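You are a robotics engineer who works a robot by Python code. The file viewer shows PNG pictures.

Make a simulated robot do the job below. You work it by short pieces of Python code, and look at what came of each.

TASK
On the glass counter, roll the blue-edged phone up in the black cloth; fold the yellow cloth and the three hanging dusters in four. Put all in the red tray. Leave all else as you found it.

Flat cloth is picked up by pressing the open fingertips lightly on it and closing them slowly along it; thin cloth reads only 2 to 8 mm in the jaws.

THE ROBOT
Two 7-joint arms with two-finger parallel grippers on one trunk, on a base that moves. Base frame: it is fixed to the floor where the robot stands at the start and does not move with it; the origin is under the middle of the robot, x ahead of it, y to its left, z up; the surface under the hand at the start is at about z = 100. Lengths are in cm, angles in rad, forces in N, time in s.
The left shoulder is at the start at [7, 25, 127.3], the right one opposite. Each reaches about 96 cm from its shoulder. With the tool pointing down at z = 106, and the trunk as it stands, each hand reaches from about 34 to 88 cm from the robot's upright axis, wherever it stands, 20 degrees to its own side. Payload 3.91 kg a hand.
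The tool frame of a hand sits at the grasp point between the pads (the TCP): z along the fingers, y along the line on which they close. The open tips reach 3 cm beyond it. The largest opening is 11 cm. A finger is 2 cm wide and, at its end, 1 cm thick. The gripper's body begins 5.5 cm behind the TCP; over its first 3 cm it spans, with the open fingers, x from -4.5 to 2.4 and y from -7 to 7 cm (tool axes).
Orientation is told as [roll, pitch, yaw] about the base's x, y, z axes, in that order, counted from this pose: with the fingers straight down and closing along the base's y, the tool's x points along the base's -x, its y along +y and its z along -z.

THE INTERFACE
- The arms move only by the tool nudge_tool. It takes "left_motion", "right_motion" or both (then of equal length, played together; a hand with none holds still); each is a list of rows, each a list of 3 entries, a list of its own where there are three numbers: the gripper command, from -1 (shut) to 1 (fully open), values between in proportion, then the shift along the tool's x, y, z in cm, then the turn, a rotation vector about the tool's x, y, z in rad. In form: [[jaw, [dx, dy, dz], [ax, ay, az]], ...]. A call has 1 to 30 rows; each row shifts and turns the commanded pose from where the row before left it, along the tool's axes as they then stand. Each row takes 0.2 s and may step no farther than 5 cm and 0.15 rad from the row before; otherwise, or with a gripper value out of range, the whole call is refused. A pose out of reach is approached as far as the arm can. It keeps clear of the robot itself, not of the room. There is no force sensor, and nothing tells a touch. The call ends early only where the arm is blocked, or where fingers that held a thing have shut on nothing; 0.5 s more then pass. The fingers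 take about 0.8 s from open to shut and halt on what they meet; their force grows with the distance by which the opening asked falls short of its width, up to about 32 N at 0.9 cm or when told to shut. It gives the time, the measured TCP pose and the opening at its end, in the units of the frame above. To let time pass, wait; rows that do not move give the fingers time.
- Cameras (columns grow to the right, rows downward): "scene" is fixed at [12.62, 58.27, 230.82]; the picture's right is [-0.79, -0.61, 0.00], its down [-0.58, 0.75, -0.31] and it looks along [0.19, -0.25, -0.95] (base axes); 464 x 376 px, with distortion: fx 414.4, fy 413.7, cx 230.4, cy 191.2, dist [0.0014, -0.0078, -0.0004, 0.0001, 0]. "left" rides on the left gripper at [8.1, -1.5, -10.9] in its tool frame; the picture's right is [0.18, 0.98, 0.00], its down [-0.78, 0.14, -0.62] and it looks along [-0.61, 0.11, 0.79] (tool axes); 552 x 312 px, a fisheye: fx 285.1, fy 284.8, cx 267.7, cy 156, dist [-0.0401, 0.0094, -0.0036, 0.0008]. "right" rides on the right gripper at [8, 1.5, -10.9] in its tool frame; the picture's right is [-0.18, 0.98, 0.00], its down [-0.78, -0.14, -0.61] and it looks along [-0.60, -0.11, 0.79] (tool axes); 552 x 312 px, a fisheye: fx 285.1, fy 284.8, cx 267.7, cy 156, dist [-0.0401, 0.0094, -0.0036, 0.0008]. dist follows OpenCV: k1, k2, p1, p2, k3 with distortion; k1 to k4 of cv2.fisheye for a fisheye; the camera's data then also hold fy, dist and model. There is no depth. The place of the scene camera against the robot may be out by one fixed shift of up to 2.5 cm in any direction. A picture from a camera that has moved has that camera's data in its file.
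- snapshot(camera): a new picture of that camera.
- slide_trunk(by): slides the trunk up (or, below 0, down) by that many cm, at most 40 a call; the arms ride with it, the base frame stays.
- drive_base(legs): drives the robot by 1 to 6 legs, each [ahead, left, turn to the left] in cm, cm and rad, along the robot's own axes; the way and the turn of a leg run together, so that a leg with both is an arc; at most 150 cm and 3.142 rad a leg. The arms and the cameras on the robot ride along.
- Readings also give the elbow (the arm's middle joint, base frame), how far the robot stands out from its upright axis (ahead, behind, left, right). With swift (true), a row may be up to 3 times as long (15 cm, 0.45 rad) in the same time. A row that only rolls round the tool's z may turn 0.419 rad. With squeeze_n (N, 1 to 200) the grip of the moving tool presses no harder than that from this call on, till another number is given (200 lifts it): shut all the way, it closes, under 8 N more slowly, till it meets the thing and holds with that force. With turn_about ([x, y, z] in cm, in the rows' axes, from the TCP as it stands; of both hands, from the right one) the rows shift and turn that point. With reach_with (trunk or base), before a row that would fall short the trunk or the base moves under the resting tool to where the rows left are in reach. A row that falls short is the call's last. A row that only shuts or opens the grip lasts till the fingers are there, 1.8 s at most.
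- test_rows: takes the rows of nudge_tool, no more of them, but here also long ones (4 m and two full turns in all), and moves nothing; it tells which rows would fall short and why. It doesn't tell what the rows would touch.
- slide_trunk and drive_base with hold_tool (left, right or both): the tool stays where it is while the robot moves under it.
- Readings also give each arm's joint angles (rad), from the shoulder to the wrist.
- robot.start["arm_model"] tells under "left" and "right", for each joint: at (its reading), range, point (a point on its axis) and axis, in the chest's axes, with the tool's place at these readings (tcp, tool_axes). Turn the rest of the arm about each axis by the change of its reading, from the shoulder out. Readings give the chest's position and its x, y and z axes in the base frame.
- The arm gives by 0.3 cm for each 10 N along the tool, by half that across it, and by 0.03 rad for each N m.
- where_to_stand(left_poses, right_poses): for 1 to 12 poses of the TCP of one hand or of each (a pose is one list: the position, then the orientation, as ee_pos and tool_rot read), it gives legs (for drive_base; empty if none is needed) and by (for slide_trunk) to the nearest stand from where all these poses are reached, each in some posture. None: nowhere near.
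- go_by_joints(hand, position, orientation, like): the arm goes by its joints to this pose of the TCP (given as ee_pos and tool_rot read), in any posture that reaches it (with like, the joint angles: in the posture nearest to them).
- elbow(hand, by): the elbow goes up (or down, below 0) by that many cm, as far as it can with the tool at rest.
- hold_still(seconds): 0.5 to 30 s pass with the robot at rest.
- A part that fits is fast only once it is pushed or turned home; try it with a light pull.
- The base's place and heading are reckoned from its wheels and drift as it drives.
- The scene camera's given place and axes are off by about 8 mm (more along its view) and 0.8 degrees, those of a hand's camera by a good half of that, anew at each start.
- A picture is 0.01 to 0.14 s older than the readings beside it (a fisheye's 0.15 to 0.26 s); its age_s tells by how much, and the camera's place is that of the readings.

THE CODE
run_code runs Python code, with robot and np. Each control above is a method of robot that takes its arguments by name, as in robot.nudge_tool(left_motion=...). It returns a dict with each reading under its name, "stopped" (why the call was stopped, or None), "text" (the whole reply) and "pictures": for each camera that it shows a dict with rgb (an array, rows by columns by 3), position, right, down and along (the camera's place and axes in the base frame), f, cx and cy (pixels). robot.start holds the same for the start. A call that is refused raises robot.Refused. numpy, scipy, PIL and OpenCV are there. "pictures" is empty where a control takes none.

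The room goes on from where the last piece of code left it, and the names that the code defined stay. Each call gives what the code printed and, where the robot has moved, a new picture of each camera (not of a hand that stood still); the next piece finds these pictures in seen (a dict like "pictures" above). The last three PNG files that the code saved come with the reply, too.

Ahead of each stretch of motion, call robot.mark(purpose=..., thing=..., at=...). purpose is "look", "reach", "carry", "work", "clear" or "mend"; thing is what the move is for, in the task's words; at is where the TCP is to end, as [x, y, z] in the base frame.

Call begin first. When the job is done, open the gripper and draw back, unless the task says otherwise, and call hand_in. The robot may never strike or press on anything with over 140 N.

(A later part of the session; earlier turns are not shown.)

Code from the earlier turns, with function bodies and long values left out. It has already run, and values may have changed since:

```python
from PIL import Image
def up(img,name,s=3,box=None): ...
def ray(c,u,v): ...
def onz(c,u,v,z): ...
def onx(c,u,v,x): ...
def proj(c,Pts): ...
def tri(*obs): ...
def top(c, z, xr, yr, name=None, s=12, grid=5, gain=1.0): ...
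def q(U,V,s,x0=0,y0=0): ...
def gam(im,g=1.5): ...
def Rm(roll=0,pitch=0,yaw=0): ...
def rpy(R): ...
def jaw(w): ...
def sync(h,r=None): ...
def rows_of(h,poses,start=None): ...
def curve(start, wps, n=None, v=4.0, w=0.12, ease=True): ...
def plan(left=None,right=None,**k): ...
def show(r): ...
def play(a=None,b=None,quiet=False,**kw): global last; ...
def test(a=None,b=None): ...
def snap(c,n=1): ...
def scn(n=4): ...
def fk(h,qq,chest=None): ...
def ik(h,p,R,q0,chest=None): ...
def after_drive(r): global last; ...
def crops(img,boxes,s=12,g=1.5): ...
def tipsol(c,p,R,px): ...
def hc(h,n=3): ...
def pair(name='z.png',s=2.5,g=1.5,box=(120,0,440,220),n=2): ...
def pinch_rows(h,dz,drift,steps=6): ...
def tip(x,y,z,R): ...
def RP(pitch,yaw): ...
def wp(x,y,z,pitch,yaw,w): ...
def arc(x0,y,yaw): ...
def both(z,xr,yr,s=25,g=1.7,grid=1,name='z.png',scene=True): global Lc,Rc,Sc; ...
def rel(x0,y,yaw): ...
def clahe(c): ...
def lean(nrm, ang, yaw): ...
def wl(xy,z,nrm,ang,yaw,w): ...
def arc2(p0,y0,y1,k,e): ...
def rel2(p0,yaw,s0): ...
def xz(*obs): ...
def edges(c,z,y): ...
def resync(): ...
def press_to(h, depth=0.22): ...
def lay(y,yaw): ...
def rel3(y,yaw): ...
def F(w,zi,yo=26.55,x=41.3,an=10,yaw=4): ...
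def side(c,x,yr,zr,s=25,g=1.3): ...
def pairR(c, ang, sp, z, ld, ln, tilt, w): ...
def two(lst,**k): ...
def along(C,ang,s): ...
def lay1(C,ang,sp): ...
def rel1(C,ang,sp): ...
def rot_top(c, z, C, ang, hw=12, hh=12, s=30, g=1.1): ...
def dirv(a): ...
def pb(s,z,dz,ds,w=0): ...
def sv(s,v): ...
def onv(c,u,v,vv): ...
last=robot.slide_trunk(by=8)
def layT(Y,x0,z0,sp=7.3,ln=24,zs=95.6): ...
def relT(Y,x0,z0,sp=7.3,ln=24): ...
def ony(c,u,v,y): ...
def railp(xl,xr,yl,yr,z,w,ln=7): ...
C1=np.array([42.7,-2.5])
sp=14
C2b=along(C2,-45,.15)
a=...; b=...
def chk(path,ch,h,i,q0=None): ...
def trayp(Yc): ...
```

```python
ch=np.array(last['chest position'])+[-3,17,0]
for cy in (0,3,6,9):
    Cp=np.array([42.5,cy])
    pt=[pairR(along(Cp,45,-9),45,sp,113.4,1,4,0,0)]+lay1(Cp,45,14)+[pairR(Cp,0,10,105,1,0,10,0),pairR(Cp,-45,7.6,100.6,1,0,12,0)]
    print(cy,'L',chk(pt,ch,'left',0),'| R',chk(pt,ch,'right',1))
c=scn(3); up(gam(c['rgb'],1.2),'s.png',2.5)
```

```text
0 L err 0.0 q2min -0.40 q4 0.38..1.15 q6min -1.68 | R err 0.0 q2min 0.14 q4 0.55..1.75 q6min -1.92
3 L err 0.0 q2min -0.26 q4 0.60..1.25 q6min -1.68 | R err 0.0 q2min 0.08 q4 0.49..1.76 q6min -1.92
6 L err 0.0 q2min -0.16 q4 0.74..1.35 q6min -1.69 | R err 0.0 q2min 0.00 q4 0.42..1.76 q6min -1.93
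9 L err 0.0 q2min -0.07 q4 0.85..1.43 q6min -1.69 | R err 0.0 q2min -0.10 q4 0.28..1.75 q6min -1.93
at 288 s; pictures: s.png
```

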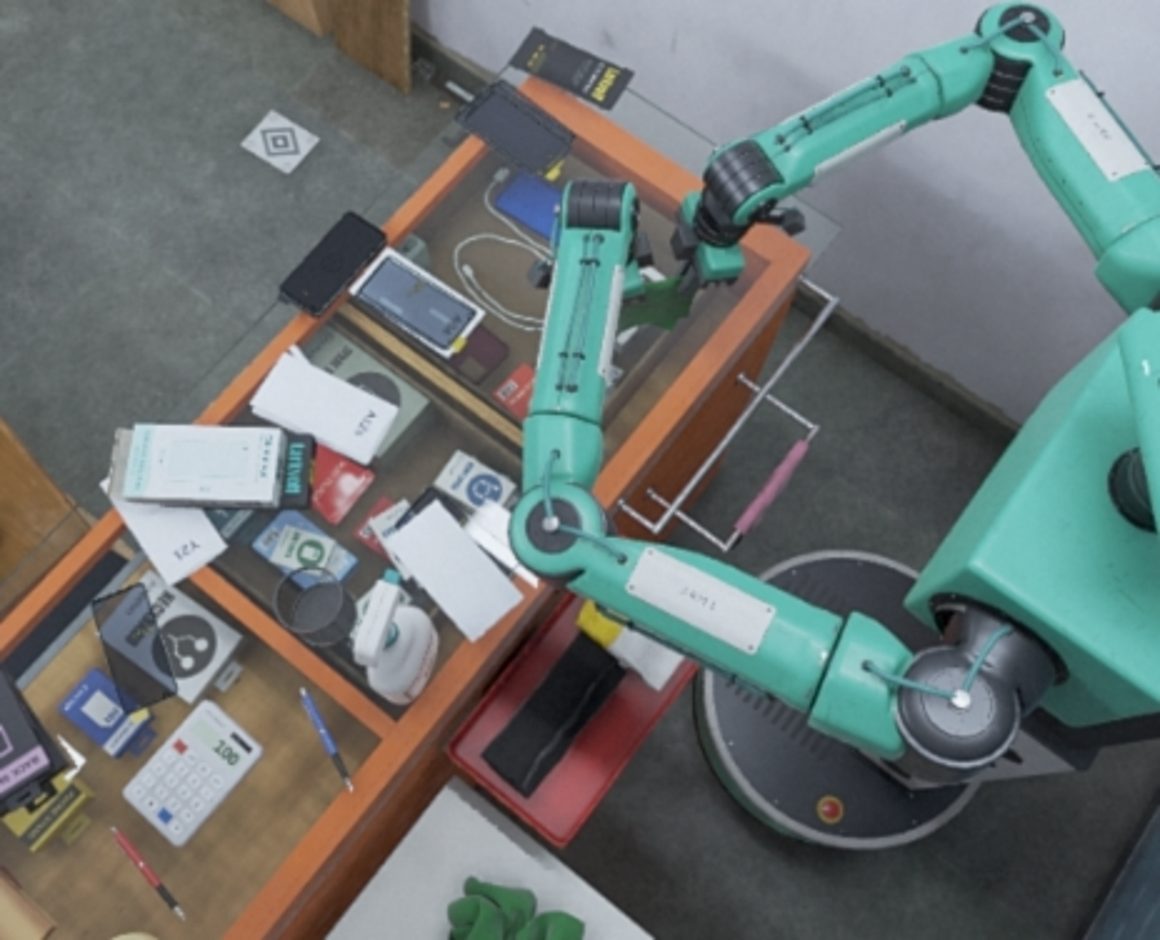

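```python
robot.mark(purpose='carry',thing='green duster',at=[13,58,91.2])
last=robot.drive_base(legs=[[-3,17,0]]);print(last['stopped']);resync();show(last)
Y=54
pth=[pairR((31,28),-18,7.6,110,1,0,12,0),pairR((22.5,45),-3,7.6,106,1,0,12,0),pairR((20.5,Y),0,7.6,99.5,1,0,12,0)]
a,b=two(pth,v=4.2);print(len(a));r=test(a,b)
if 'every row' in r['text'] and not last['stopped']: play(a,b)
L=hc('left',3);Rr=hc('right',3)
up(gam(np.vstack([L['rgb'],Rr['rgb']]),1.3),'z.png',2)
```

```text
None
left cmd [ 42.72  20.08 112.57] meas [42.72, 20.08, 112.57] [   0.2  -11.9 -128.2] open 0.35 elb [25.0, 54.49, 128.59] q [ 1.4   0.22 -1.39  1.31  1.56 -1.57 -1.16]
right cmd [ 37.27  13.11 112.63] meas [37.27, 13.11, 112.63] [  0.1 -12.   52. ] open 0.89 elb [19.2, -23.89, 131.21] q [ 1.45  0.62 -1.52  1.83  1.41 -1.38  0.3 ]
t 290.0 stopped None base [-21.22, 23.14, -0.002] chest z 135.07 out [72.0, 29.0, 40.0, 54.0]
13
every row is in reach
left cmd [ 20.5   58.42 102.43] meas [20.65, 58.41, 102.22] [  0.2 -11.7 -90.4] open 0.35 elb [-5.71, 86.79, 130.41] q [ 1.    1.38 -1.37  2.17  1.42 -1.18 -0.8 ]
right cmd [ 20.5   49.58 102.43] meas [20.51, 49.53, 102.48] [ -0.1 -12.1  89.9] open 0.89 elb [22.99, 8.4, 124.7] q [ 1.3  -0.22 -1.68  1.46  1.28 -1.28  0.14]
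t 294.2 stopped None base [-21.22, 23.13, -0.004] chest z 135.08 out [52.0, 29.0, 72.0, 32.0]
at 295 s; pictures: scene, right, left, z.png
```

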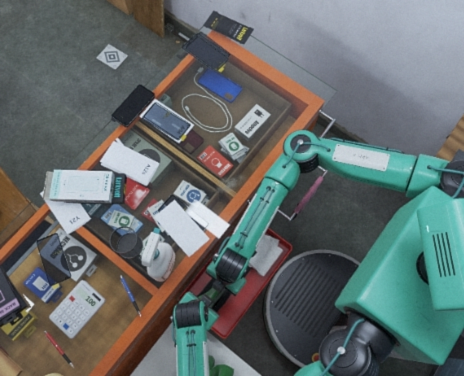

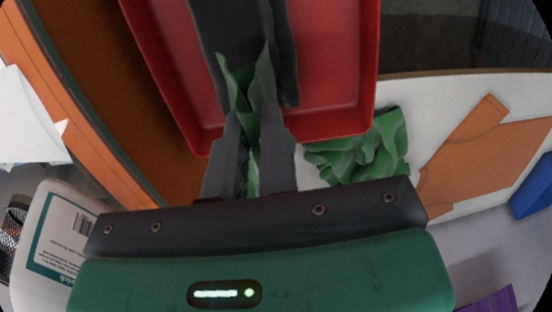

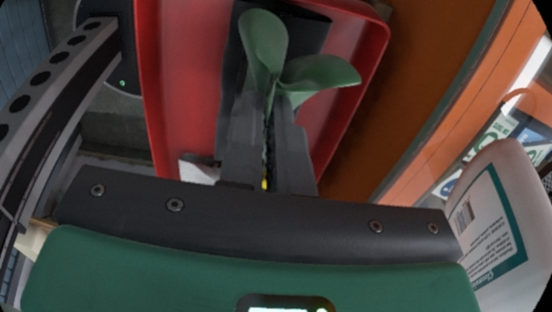

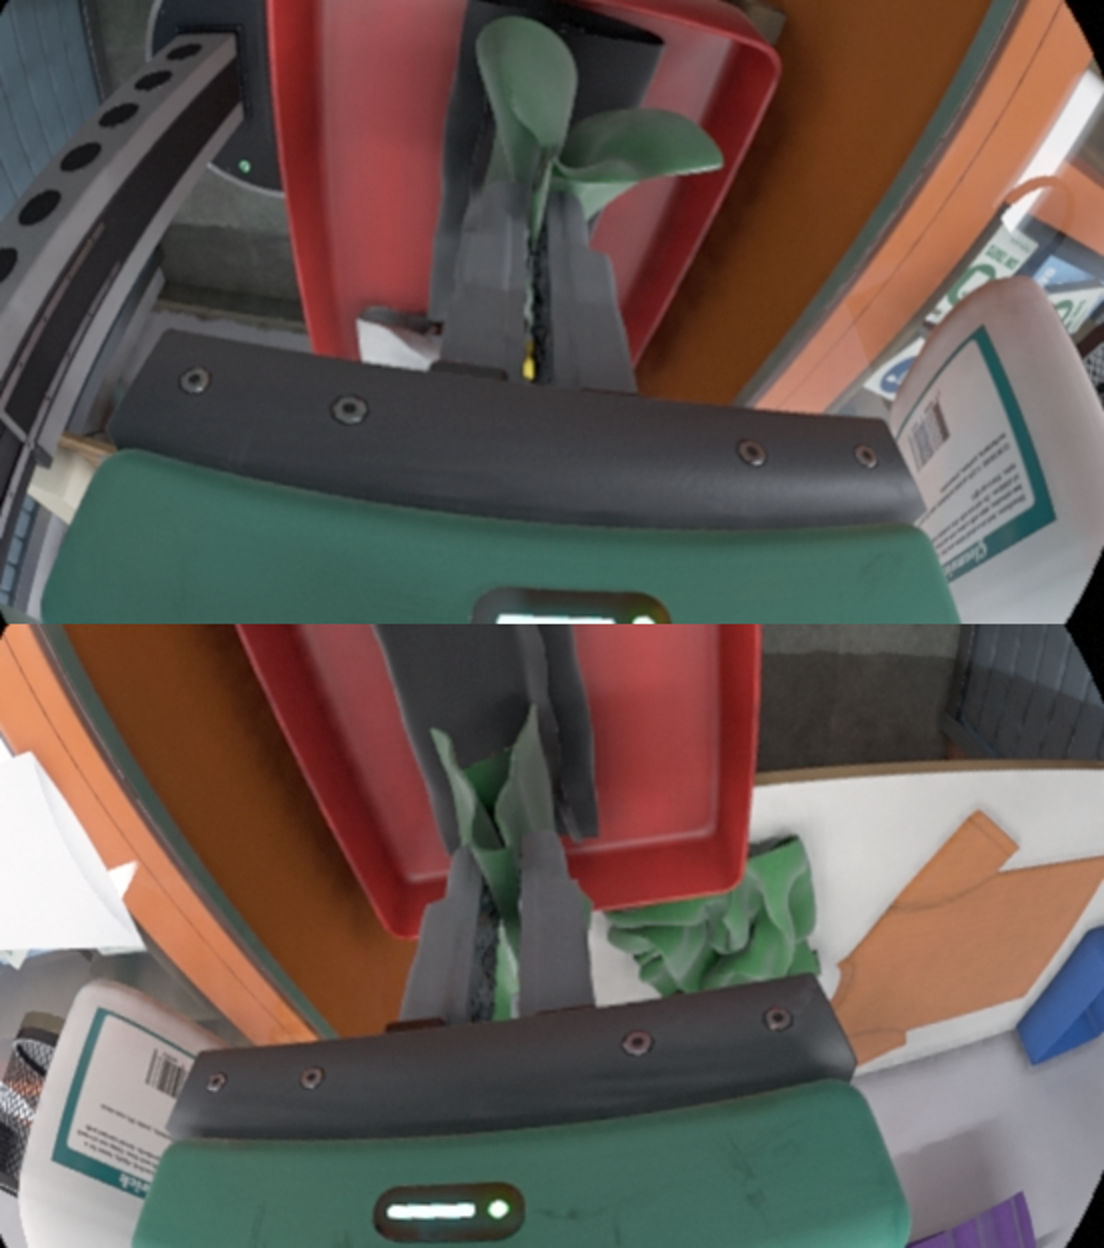

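```python
print('L rim',onz(L,135,10,91).round(1),onz(L,151,150,91).round(1),'floor',onz(L,160,60,87).round(1),onz(L,169,150,87).round(1),'far corner',onz(L,386,27,91).round(1))
print('R rim',onz(Rr,380,20,91).round(1),onz(Rr,373,118,91).round(1),'floor',onz(Rr,359,20,87).round(1),onz(Rr,357,103,87).round(1),'left rim',onz(Rr,330,138,91).round(1),onz(Rr,330,106,87).round(1))
print('roll',onz(Rr,298,105,87.6).round(1),onz(Rr,287,10,87.6).round(1),'hem',onz(Rr,270,20,89).round(1),onz(L,331,21,87.5).round(1))
Cn=np.array([20.5,Y])
print('L near',onv(L,258,9,6.3),onv(L,240,20,6.3),'far',onv(L,361,81,6.3))
for vv in(-5.5,-6.2):print(onv(Rr,266,41,vv),onv(Rr,217,53,vv))
```

```text
L rim [ 9.8 59.5 91. ] [ 9.6 42.6 91. ] floor [10.3 52.2 87. ] [10.3 38.1 87. ] far corner [29.3 61.3 91. ]
R rim [ 9.9 48.7 91. ] [10.  59.9 91. ] floor [10.5 50.4 87. ] [10.6 61.  87. ] left rim [14.7 62.1 91. ] [13.9 61.  87. ]
roll [17.6 59.6 87.6] [17.3 48.3 87.6] hem [18.9 48.5 89. ] [25.9 59.3 87.5]
L near [-1.01  6.3  90.92] [-2.02  6.3  93.58] far [ 5.04  6.3  98.58]
[-1.12 -5.5  92.94] [ 2.54 -5.5  93.33]
[-1.2  -6.2  94.34] [ 2.19 -6.2  94.71]
at 295 s; pictures: none, as the robot has not moved
```

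```python
def layT2(Y,x0,z0,sp=7.6,ln=24,zs=96.2):
    return [pairR((x0+8.3,Y),0,sp,zs,-1,8,12,0),pairR((x0+6,Y),0,sp,zs-1.3,-1,12,12,0),pairR((x0+3.4,Y),0,sp,z0+(zs-z0)*.57,-1,17,12,0),pairR((x0+1.2,Y),0,sp,z0+2,-1,ln-2,12,0),pairR((x0,Y),0,sp,z0,-1,ln,12,0)]
a,b=two(layT2(Y,14.2,88.55),v=1.9);print(len(a));r=test(a,b)
if 'every row' in r['text']: play(a,b)
L=hc('left',3);Rr=hc('right',3)
up(gam(np.vstack([L['rgb'][:230,80:480],Rr['rgb'][:230,80:480]]),1.5),'z.png',2.6)
```

```text
10
every row is in reach
left cmd [13.01 58.42 91.23] meas [13.19, 58.35, 91.01] [ 24.5 -11.2 -95.2] open 0.35 elb [-10.39, 87.5, 130.1] q [ 0.61  1.47 -1.55  2.28  0.35 -0.62 -0.24]
right cmd [13.01 49.58 91.23] meas [13.01, 49.55, 91.27] [-24.4 -11.   94.9] open 0.86 elb [18.7, 11.89, 116.91] q [ 1.09 -0.31 -1.96  1.56  0.63 -1.36  0.49]
t 296.9 stopped None base [-21.22, 23.13, -0.004] chest z 134.96 out [48.0, 29.0, 72.0, 32.0]
at 297 s; pictures: scene, right, left, z.png
```

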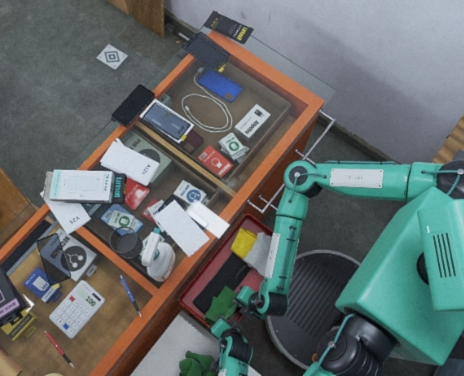

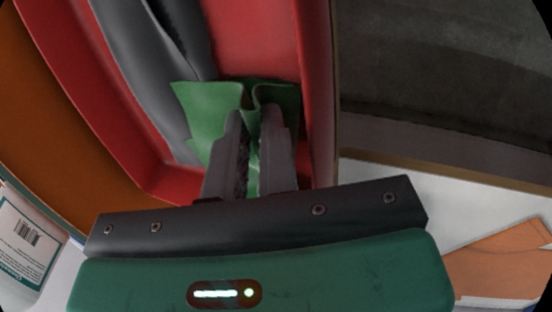

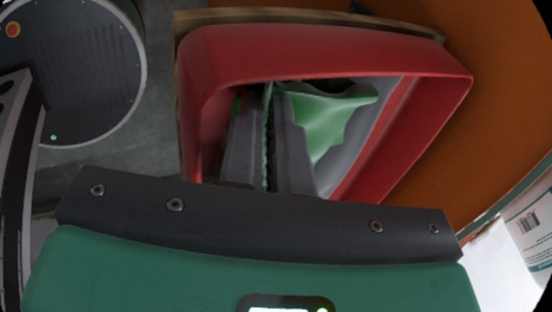

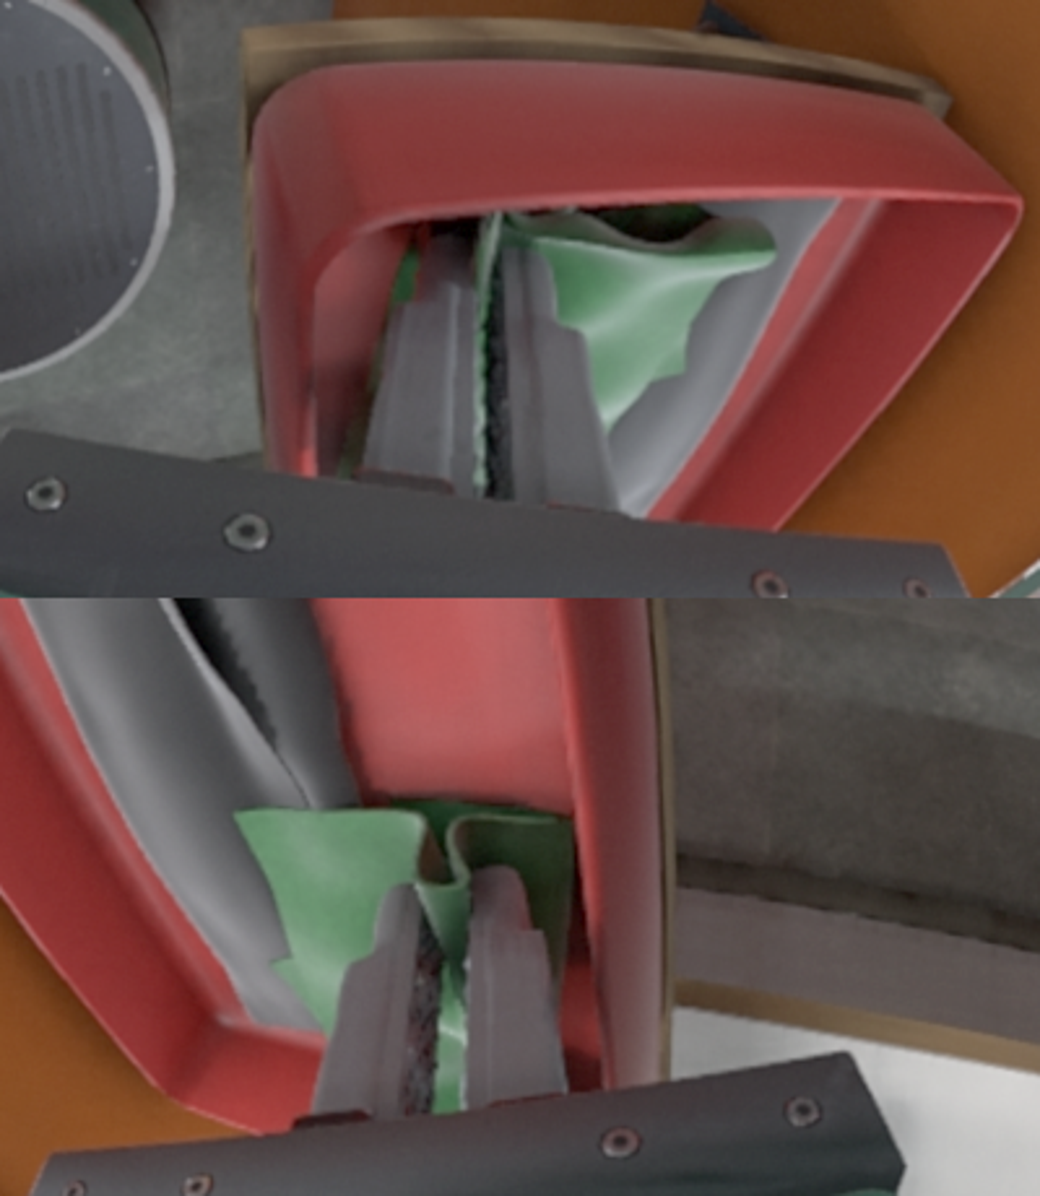

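```python
robot.mark(purpose='mend',thing='green duster',at=[21.8,58.4,100])
a,b=two([pairR((15.3,Y),0,7.6,92.5,-1,24,12,0),pairR((19,Y),0,7.6,97.3,-1,25,12,0),pairR((23.3,Y),0,7.6,97.3,-1,26,12,0)],v=2.8);print(len(a));r=test(a,b)
if 'every row' in r['text']: play(a,b)
L=hc('left',3);Rr=hc('right',3)
up(gam(np.vstack([L['rgb'][:230,80:480],Rr['rgb'][:230,80:480]]),1.5),'z.png',2.6)
```

```text
7
every row is in reach
left cmd [22.01 58.42 99.94] meas [22.16, 58.39, 99.73] [ 26.7 -10.9 -95.3] open 0.35 elb [-9.22, 87.5, 131.1] q [ 0.79  1.47 -1.37  2.27  0.81 -0.76 -0.55]
right cmd [22.01 49.58 99.94] meas [22.0, 49.5, 99.98] [-26.7 -10.8  95.4] open 0.86 elb [21.9, 9.61, 122.39] q [ 1.24 -0.25 -1.79  1.55  0.75 -1.37  0.32]
t 298.8 stopped None base [-21.22, 23.13, -0.004] chest z 135.05 out [51.0, 29.0, 72.0, 32.0]
at 299 s; pictures: scene, right, left, z.png
```

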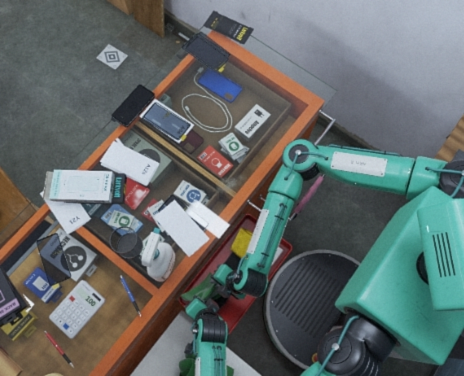

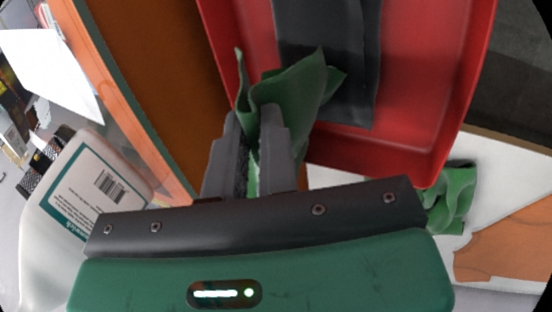

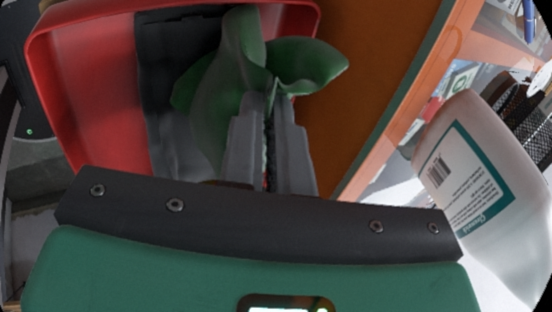

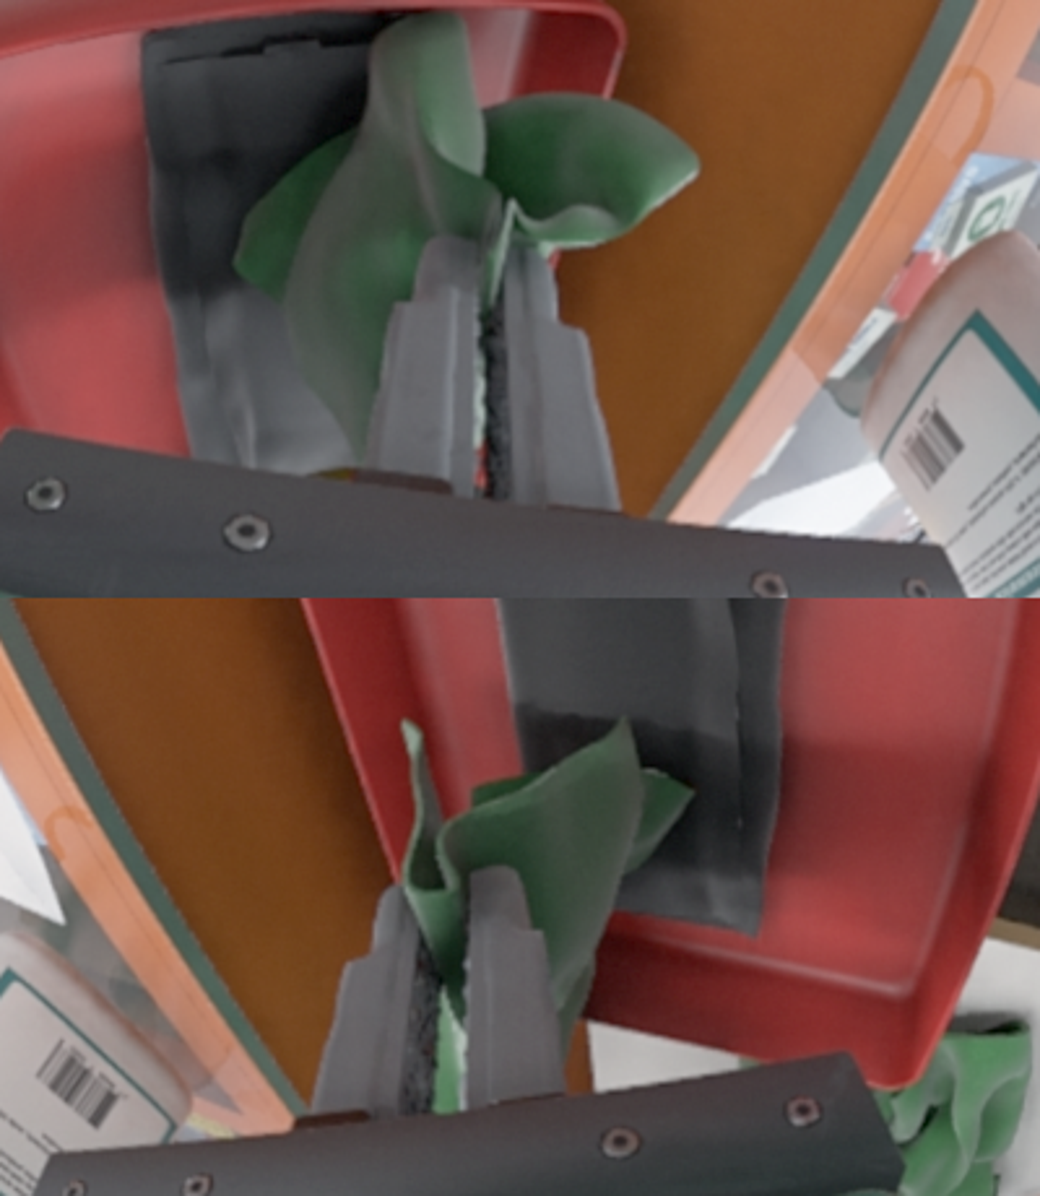

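```python
L=hc('left',8);Rr=hc('right',8)
up(gam(L['rgb'],1.9),'l.png',6,box=(160,0,360,200));up(gam(Rr['rgb'],1.9),'r.png',7,box=(200,30,360,205))
print('inner corner',tri((L,170.4,100.8),(Rr,346,74.6)))
c=scn(5); up(gam(c['rgb'],1.5),'s.png',8,box=(160,230,290,350))
```

```text
inner corner (array([19.69, 52.24, 88.66]), [0.09, 0.09])
at 299 s; pictures: l.png, r.png, s.png
```

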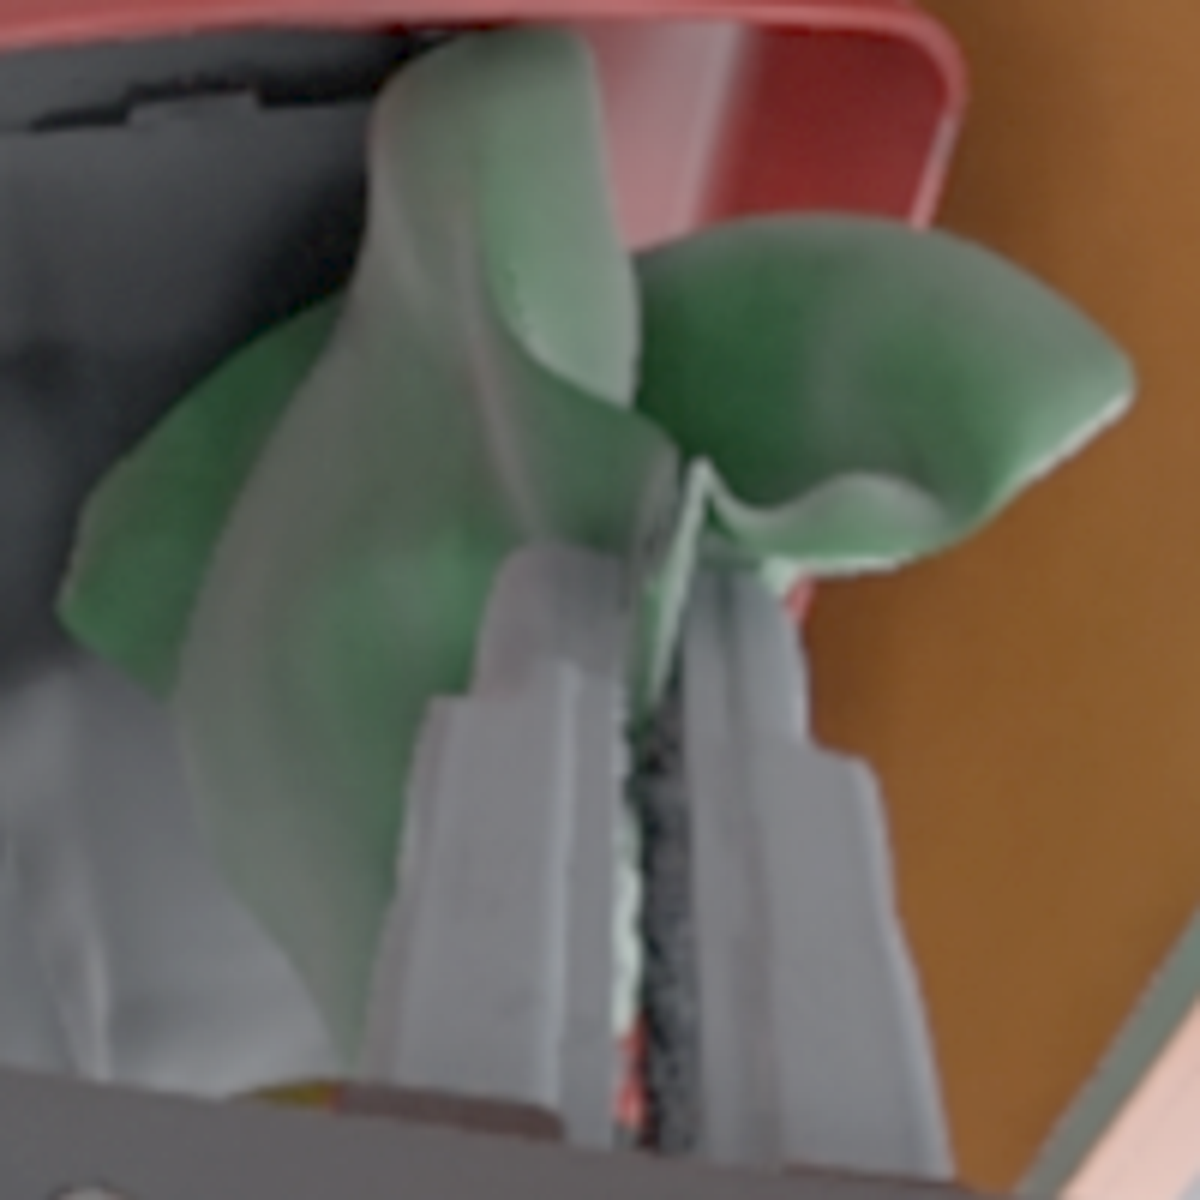

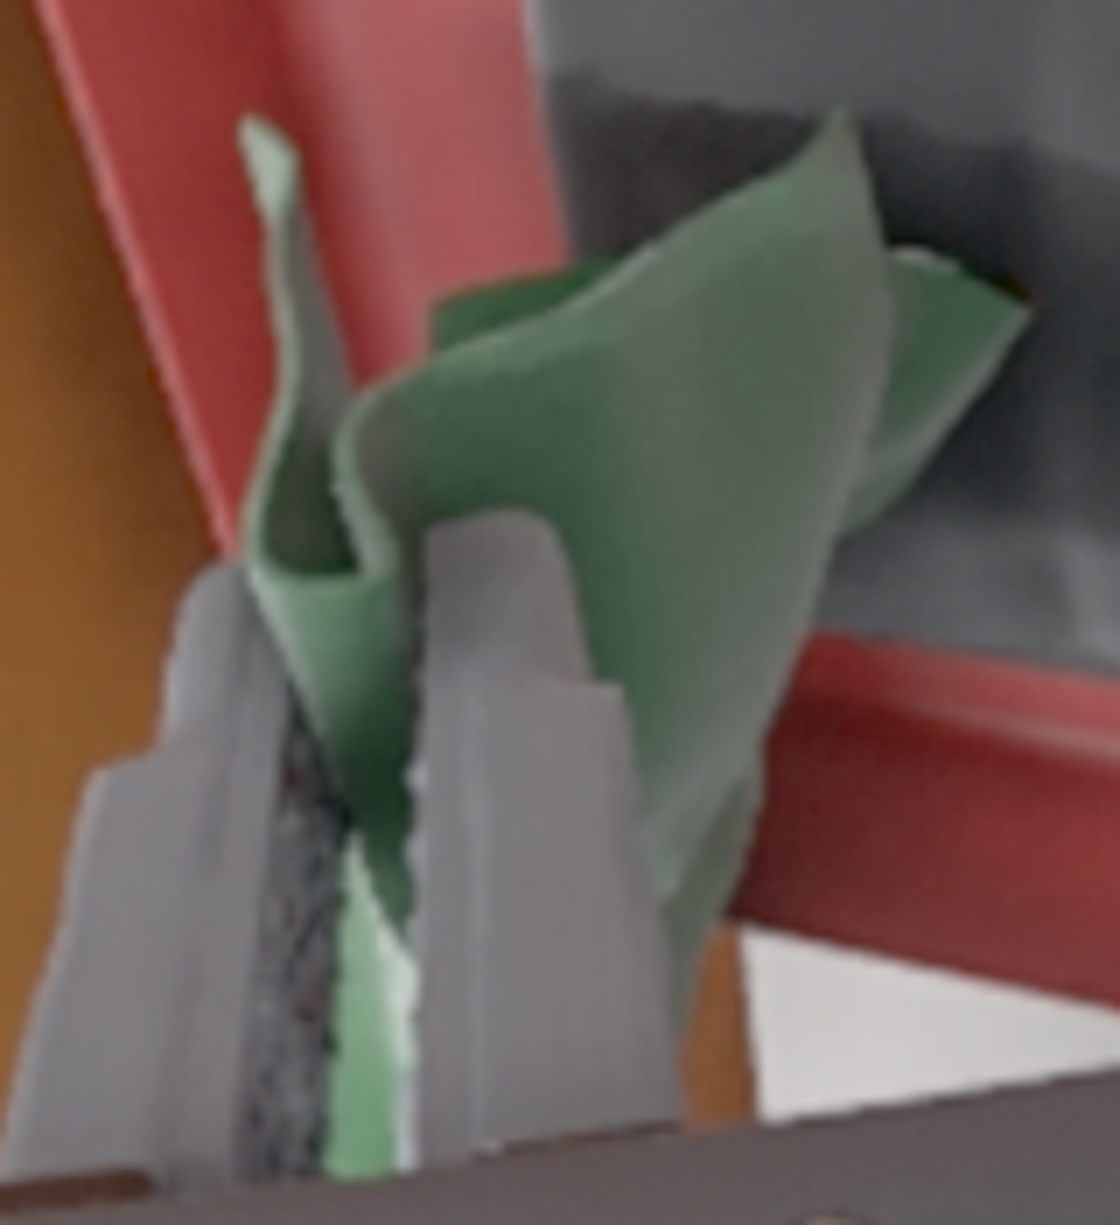

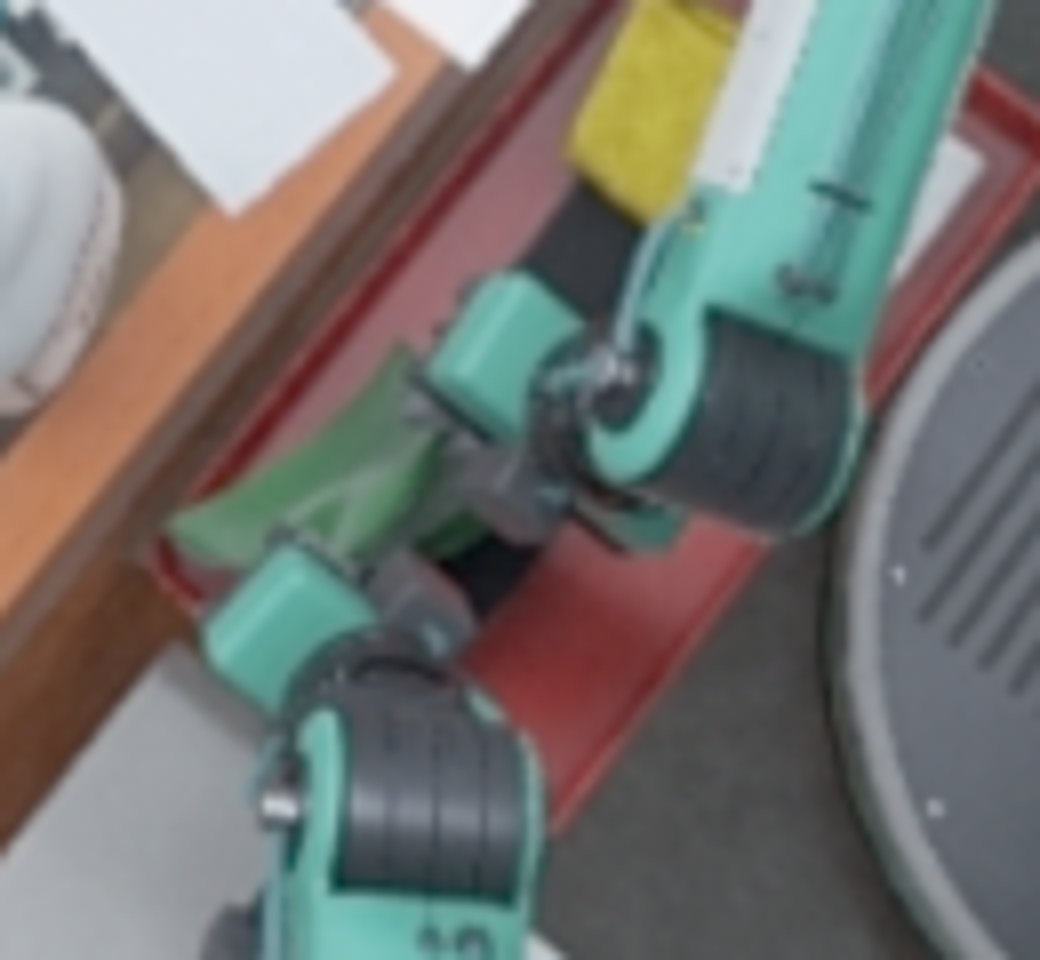

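```python
print('nozzle',onz(c,392/2.5,578/2.5,119).round(1),'head',onz(c,368/2.5,655/2.5,119).round(1),'body',onz(c,405/2.5,655/2.5,108).round(1))
pth=[pairR((22.5,50),0,7.6,104,-1,18,12,0),pairR((24,38),0,7.6,111.5,-1,6,12,0),pairR((32,16),0,7.6,112.5,1,4,12,0),pairR((41,1),0,7.6,112,1,10,12,0),pairR((42,0),0,7.6,110,1,12,12,0),pairR((42,4),0,7.6,106,1,12,12,0),pairR((42,9),0,7.6,102.6,1,6,12,0),pairR((42,11),0,7.6,101.4,1,0,12,0)]
for h,i in(('left',0),('right',1)):
    qq=np.array(last[h+'_joint angles'])
    for p in pth:
        qq,e=ik(h,p[i][0],p[i][1],qq);pts=fk(h,qq)[2]
        print(h,round(e,1),qq.round(2),'elbow',pts[3].round(0),'wrist',pts[5].round(0))
```

```text
nozzle [ 41.5  49.8 119. ] head [ 38.   57.8 119. ] body [ 37.3  55.2 108. ]
left 0.0 [ 0.92  1.39 -1.25  2.35  1.13 -1.08 -0.59] elbow [ -7.  87. 130.] wrist [ 16.  58. 124.]
left 0.0 [ 1.11  0.96 -1.12  2.28  1.39 -1.56 -0.34] elbow [  8.  80. 125.] wrist [ 22.  46. 133.]
left 0.0 [ 1.18  0.27 -1.13  1.72  1.36 -1.75 -0.23] elbow [ 22.  57. 121.] wrist [ 33.  24. 134.]
left 0.0 [ 1.3  -0.19 -1.1   0.93  1.29 -1.71 -0.51] elbow [ 24.  39. 126.] wrist [ 45.   9. 133.]
left 0.0 [ 1.3  -0.25 -1.1   0.78  1.3  -1.69 -0.58] elbow [ 23.  37. 126.] wrist [ 46.   8. 131.]
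left 0.0 [ 1.22 -0.14 -1.13  0.91  1.29 -1.67 -0.58] elbow [ 23.  41. 123.] wrist [ 46.  12. 127.]
left 0.0 [ 1.15  0.02 -1.16  1.14  1.22 -1.6  -0.55] elbow [ 23.  47. 119.] wrist [ 44.  17. 124.]
left 0.0 [ 1.11  0.09 -1.18  1.27  1.13 -1.55 -0.52] elbow [ 22.  50. 118.] wrist [ 42.  19. 123.]
right 0.0 [ 1.34 -0.13 -1.67  1.7   0.98 -1.42  0.28] elbow [ 24.   6. 126.] wrist [ 16.  42. 124.]
right 0.0 [ 1.47  0.19 -1.53  1.91  1.35 -1.43  0.15] elbow [ 25.  -7. 131.] wrist [ 22.  30. 133.]
right 0.0 [ 1.49  0.7  -1.5   1.88  1.66 -1.44 -0.39] elbow [ 18. -26. 133.] wrist [ 34.   8. 134.]
right 0.0 [ 1.49  0.81 -1.5   1.5   1.79 -1.58 -0.86] elbow [ 15. -29. 133.] wrist [ 45.  -7. 133.]
right 0.0 [ 1.47  0.79 -1.52  1.42  1.8  -1.58 -0.92] elbow [ 15. -29. 132.] wrist [ 46.  -8. 131.]
right 0.0 [ 1.42  0.72 -1.55  1.41  1.77 -1.51 -0.87] elbow [ 17. -27. 131.] wrist [ 46.  -4. 127.]
right 0.0 [ 1.38  0.67 -1.57  1.48  1.66 -1.36 -0.77] elbow [ 18. -25. 129.] wrist [ 44.   1. 124.]
right 0.0 [ 1.36  0.67 -1.59  1.56  1.55 -1.27 -0.7 ] elbow [ 18. -25. 128.] wrist [ 42.   3. 123.]
at 299 s; pictures: none, as the robot has not moved
```

```python
robot.mark(purpose='mend',thing='green duster',at=[42,18.4,104.4])
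pth=[pairR((22.5,50),0,7.6,104.5,-1,18,12,0),pairR((24,38),0,7.6,112,-1,6,12,0),pairR((32,17),0,7.6,113,1,4,12,0),pairR((42,3),0,7.6,112,1,12,12,0)]
a,b=two(pth,v=4.0);print(len(a));r=test(a,b)
if 'every row' in r['text']: play(a,b)
L=hc('left',4);Rr=hc('right',4)
up(gam(np.hstack([L['rgb'][:200,160:400],Rr['rgb'][:200,140:380]]),1.6),'z.png',3.3)
```

```text
17
every row is in reach
left cmd [ 42.61   7.42 114.87] meas [42.64, 7.34, 114.81] [-11.8 -11.6 -87.9] open 0.32 elb [25.19, 42.0, 129.39] q [ 1.41 -0.09 -1.33  0.97  1.57 -1.61 -0.5 ]
right cmd [ 42.61  -1.42 114.87] meas [42.73, -1.47, 114.84] [ 12.4 -12.   87.5] open 0.89 elb [16.38, -27.2, 129.01] q [ 1.36  0.72 -1.28  1.45  1.69 -1.71 -0.82]
t 303.9 stopped None base [-21.22, 23.13, -0.004] chest z 135.08 out [74.0, 29.0, 31.0, 58.0]
at 304 s; pictures: scene, right, left, z.png
```

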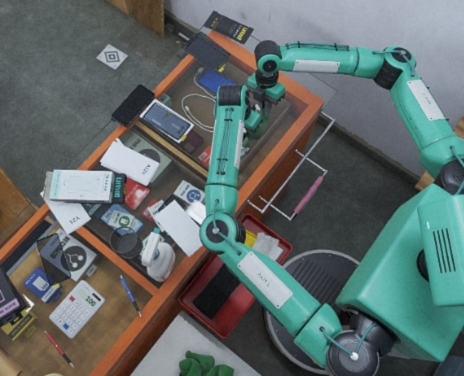

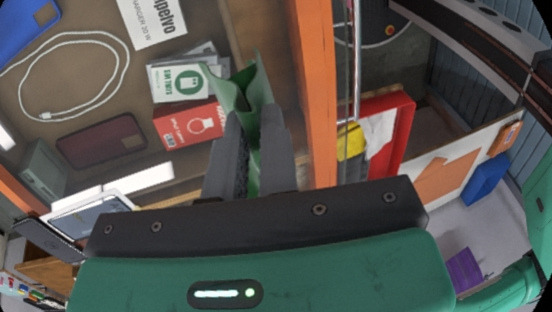

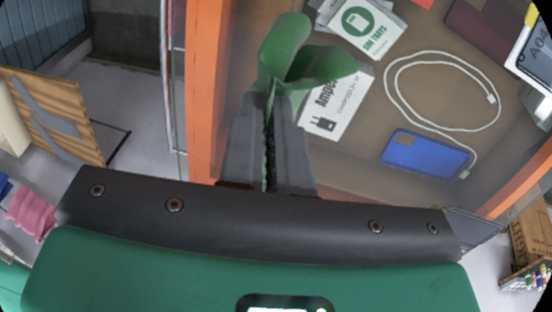

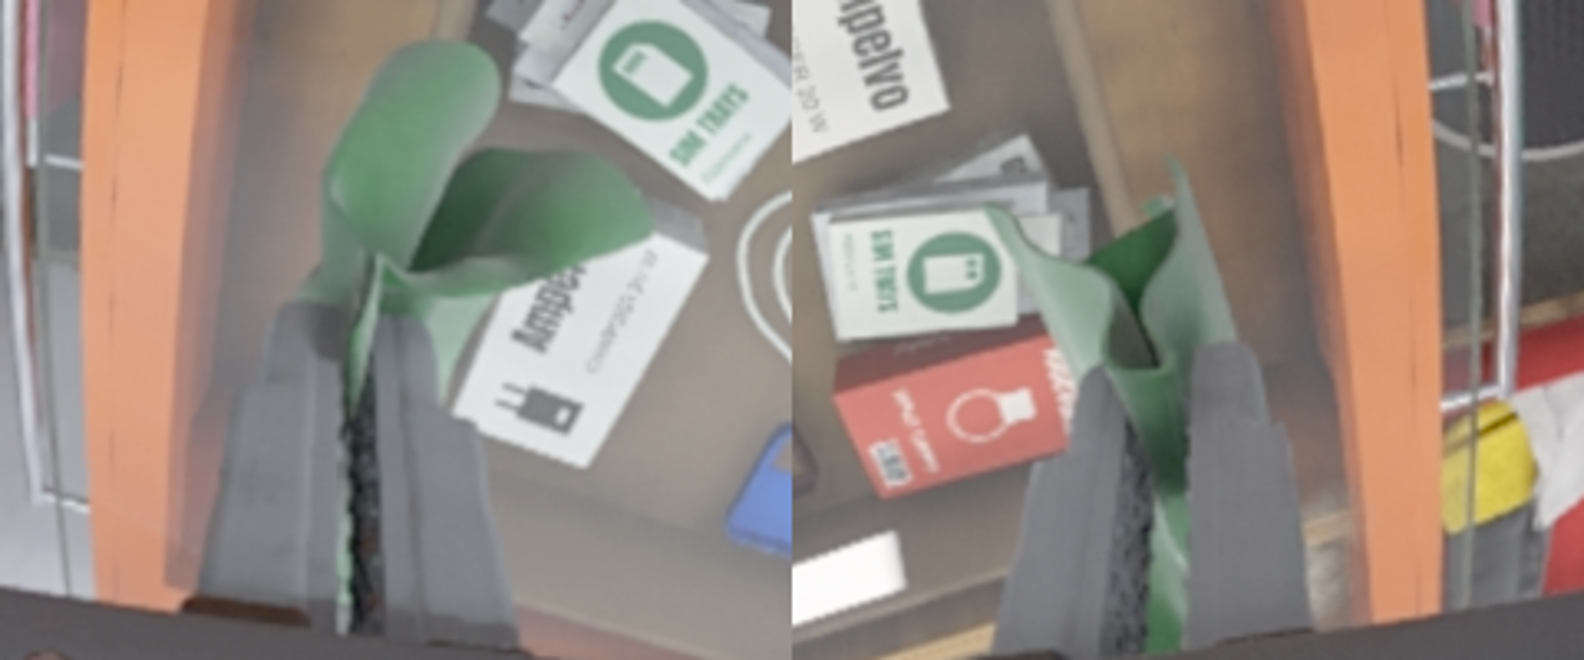

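```python
Cn=np.array([42,3.])
for vv in(5.5,6.3,7):print('L near',onv(L,160+462/3.3,42/3.3,vv),'far',onv(L,160+655/3.3,225/3.3,vv),'foldpt',onv(L,160+382/3.3,255/3.3,vv))
for vv in(-5,-5.7,-6.3):print('R far',onv(Rr,199.4,63,vv),'near',onv(Rr,254.5,47.9,vv))
for vv in(-3,-1,1):print('inner',onv(Rr,140+(1165-792)/3.3,200/3.3,vv),onv(Rr,140+(1090-792)/3.3,258/3.3,vv))
up(gam(L['rgb'],1.9),'l.png',7,box=(230,0,380,140));up(gam(Rr['rgb'],1.9),'r.png',8,box=(180,30,310,150))
c=scn(5); up(gam(c['rgb'],1.5),'s.png',9,box=(210,60,310,160))
```

```text
L near [  0.     5.5  100.49] far [  4.87   5.5  107.44] foldpt [  0.28   5.5  111.37]
L near [  0.14   6.3  102.78] far [  4.53   6.3  109.04] foldpt [  0.39   6.3  112.59]
L near [  0.26   7.   104.79] far [  4.23   7.   110.45] foldpt [  0.49   7.   113.65]
R far [  2.77  -5.   105.1 ] near [ -1.49  -5.   105.4 ]
R far [  2.62  -5.7  106.45] near [ -1.34  -5.7  106.74]
R far [  2.48  -6.3  107.62] near [ -1.22  -6.3  107.88]
inner [ -1.3   -3.   103.76] [  0.89  -3.   105.4 ]
inner [ -1.62  -1.   100.3 ] [  0.95  -1.   102.22]
inner [-1.93  1.   96.85] [ 1.    1.   99.04]
at 304 s; pictures: l.png, r.png, s.png
```

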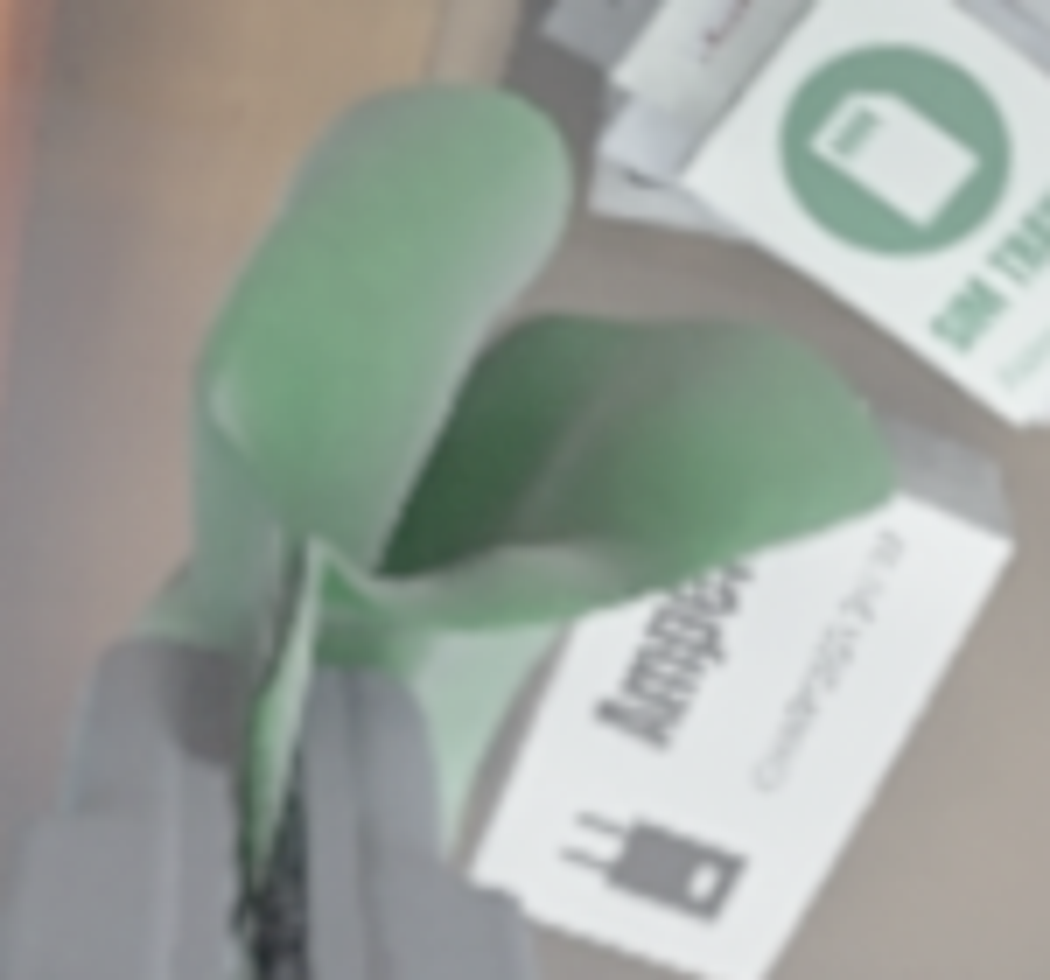

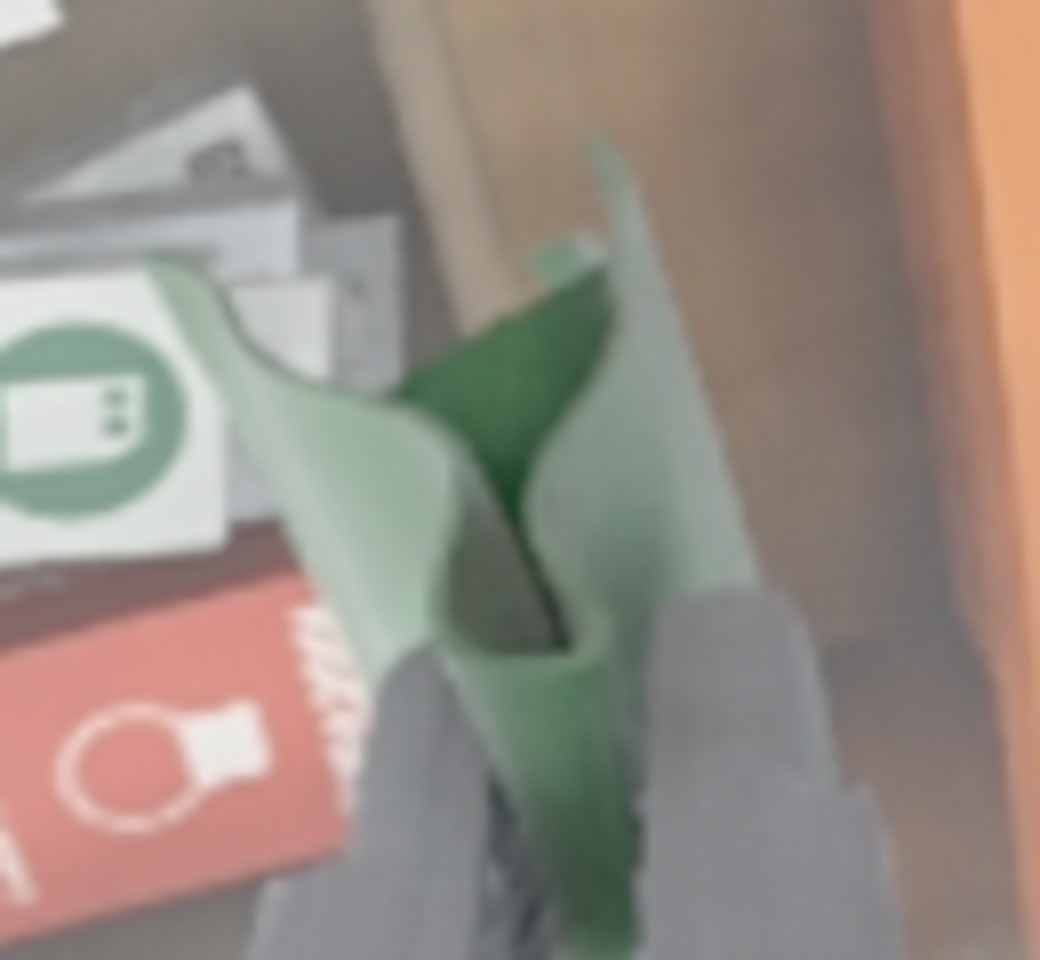

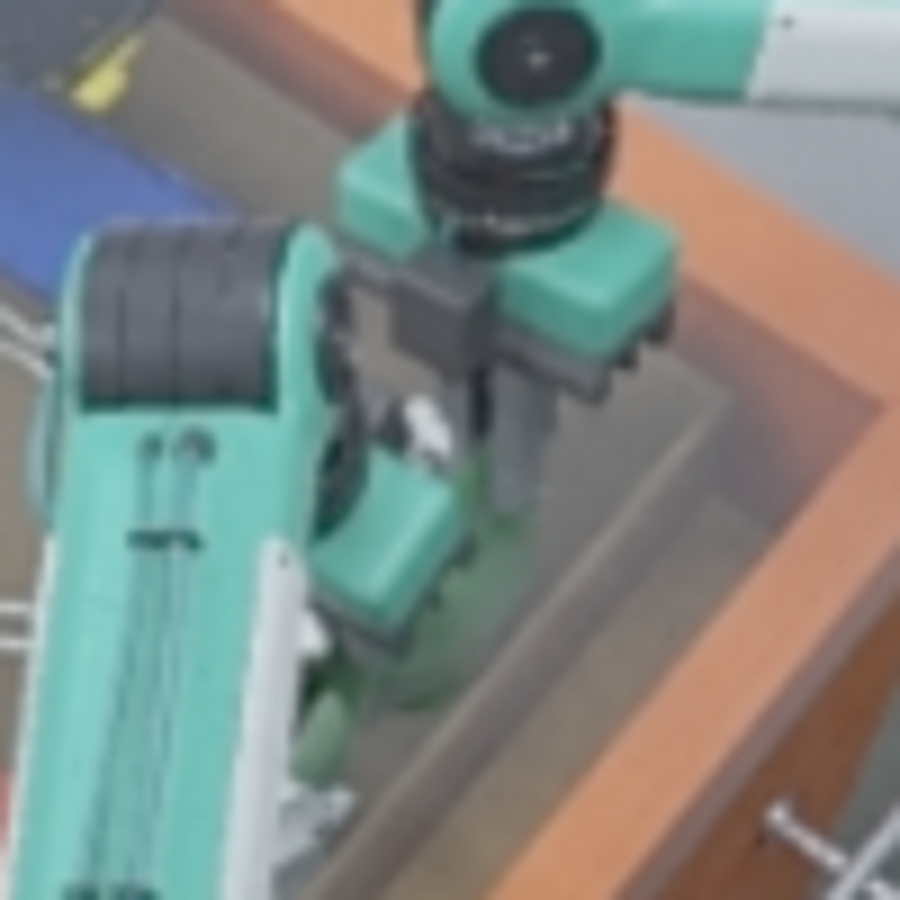

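```python
pth=[pairR((42.2,3.5),0,7.6,109.8,1,12,12,0),pairR((44.3,5.3),0,7.6,107.8,1,12,12,0),pairR((45.8,8),0,7.6,106.1,1,10,12,0),pairR((45.8,11),0,7.6,103.8,1,5,12,0),pairR((45.8,13.5),0,7.6,101.6,1,0,12,0)]
a,b=two(pth,v=1.6);print(len(a));r=test(a,b)
if 'every row' in r['text']: play(a,b)
L=hc('left',4);Rr=hc('right',4)
up(gam(np.hstack([L['rgb'][:220,100:440],Rr['rgb'][:220,90:430]]),1.6),'z.png',2.35)
C3=np.array([45.8,13.5])
Image.fromarray(np.hstack([rot_top(L,100.6,C3,0,11,12,32,1.4),rot_top(Rr,100.6,C3,0,11,12,32,1.4)])).save('t.png')
```

```text
12
every row is in reach
left cmd [ 45.8   17.92 104.53] meas [45.88, 17.8, 104.5] [  0.  -11.9 -90.2] open 0.32 elb [24.28, 52.4, 124.31] q [ 1.29  0.17 -1.42  1.2   1.38 -1.38 -0.56]
right cmd [ 45.8    9.08 104.53] meas [45.86, 9.12, 104.49] [  0.2 -12.   90.1] open 0.89 elb [19.3, -21.11, 124.32] q [ 1.25  0.54 -1.36  1.42  1.43 -1.41 -0.74]
t 307.0 stopped None base [-21.22, 23.13, -0.004] chest z 135.02 out [72.0, 29.0, 37.0, 52.0]
at 307 s; pictures: scene, right, left, z.png, t.png
```

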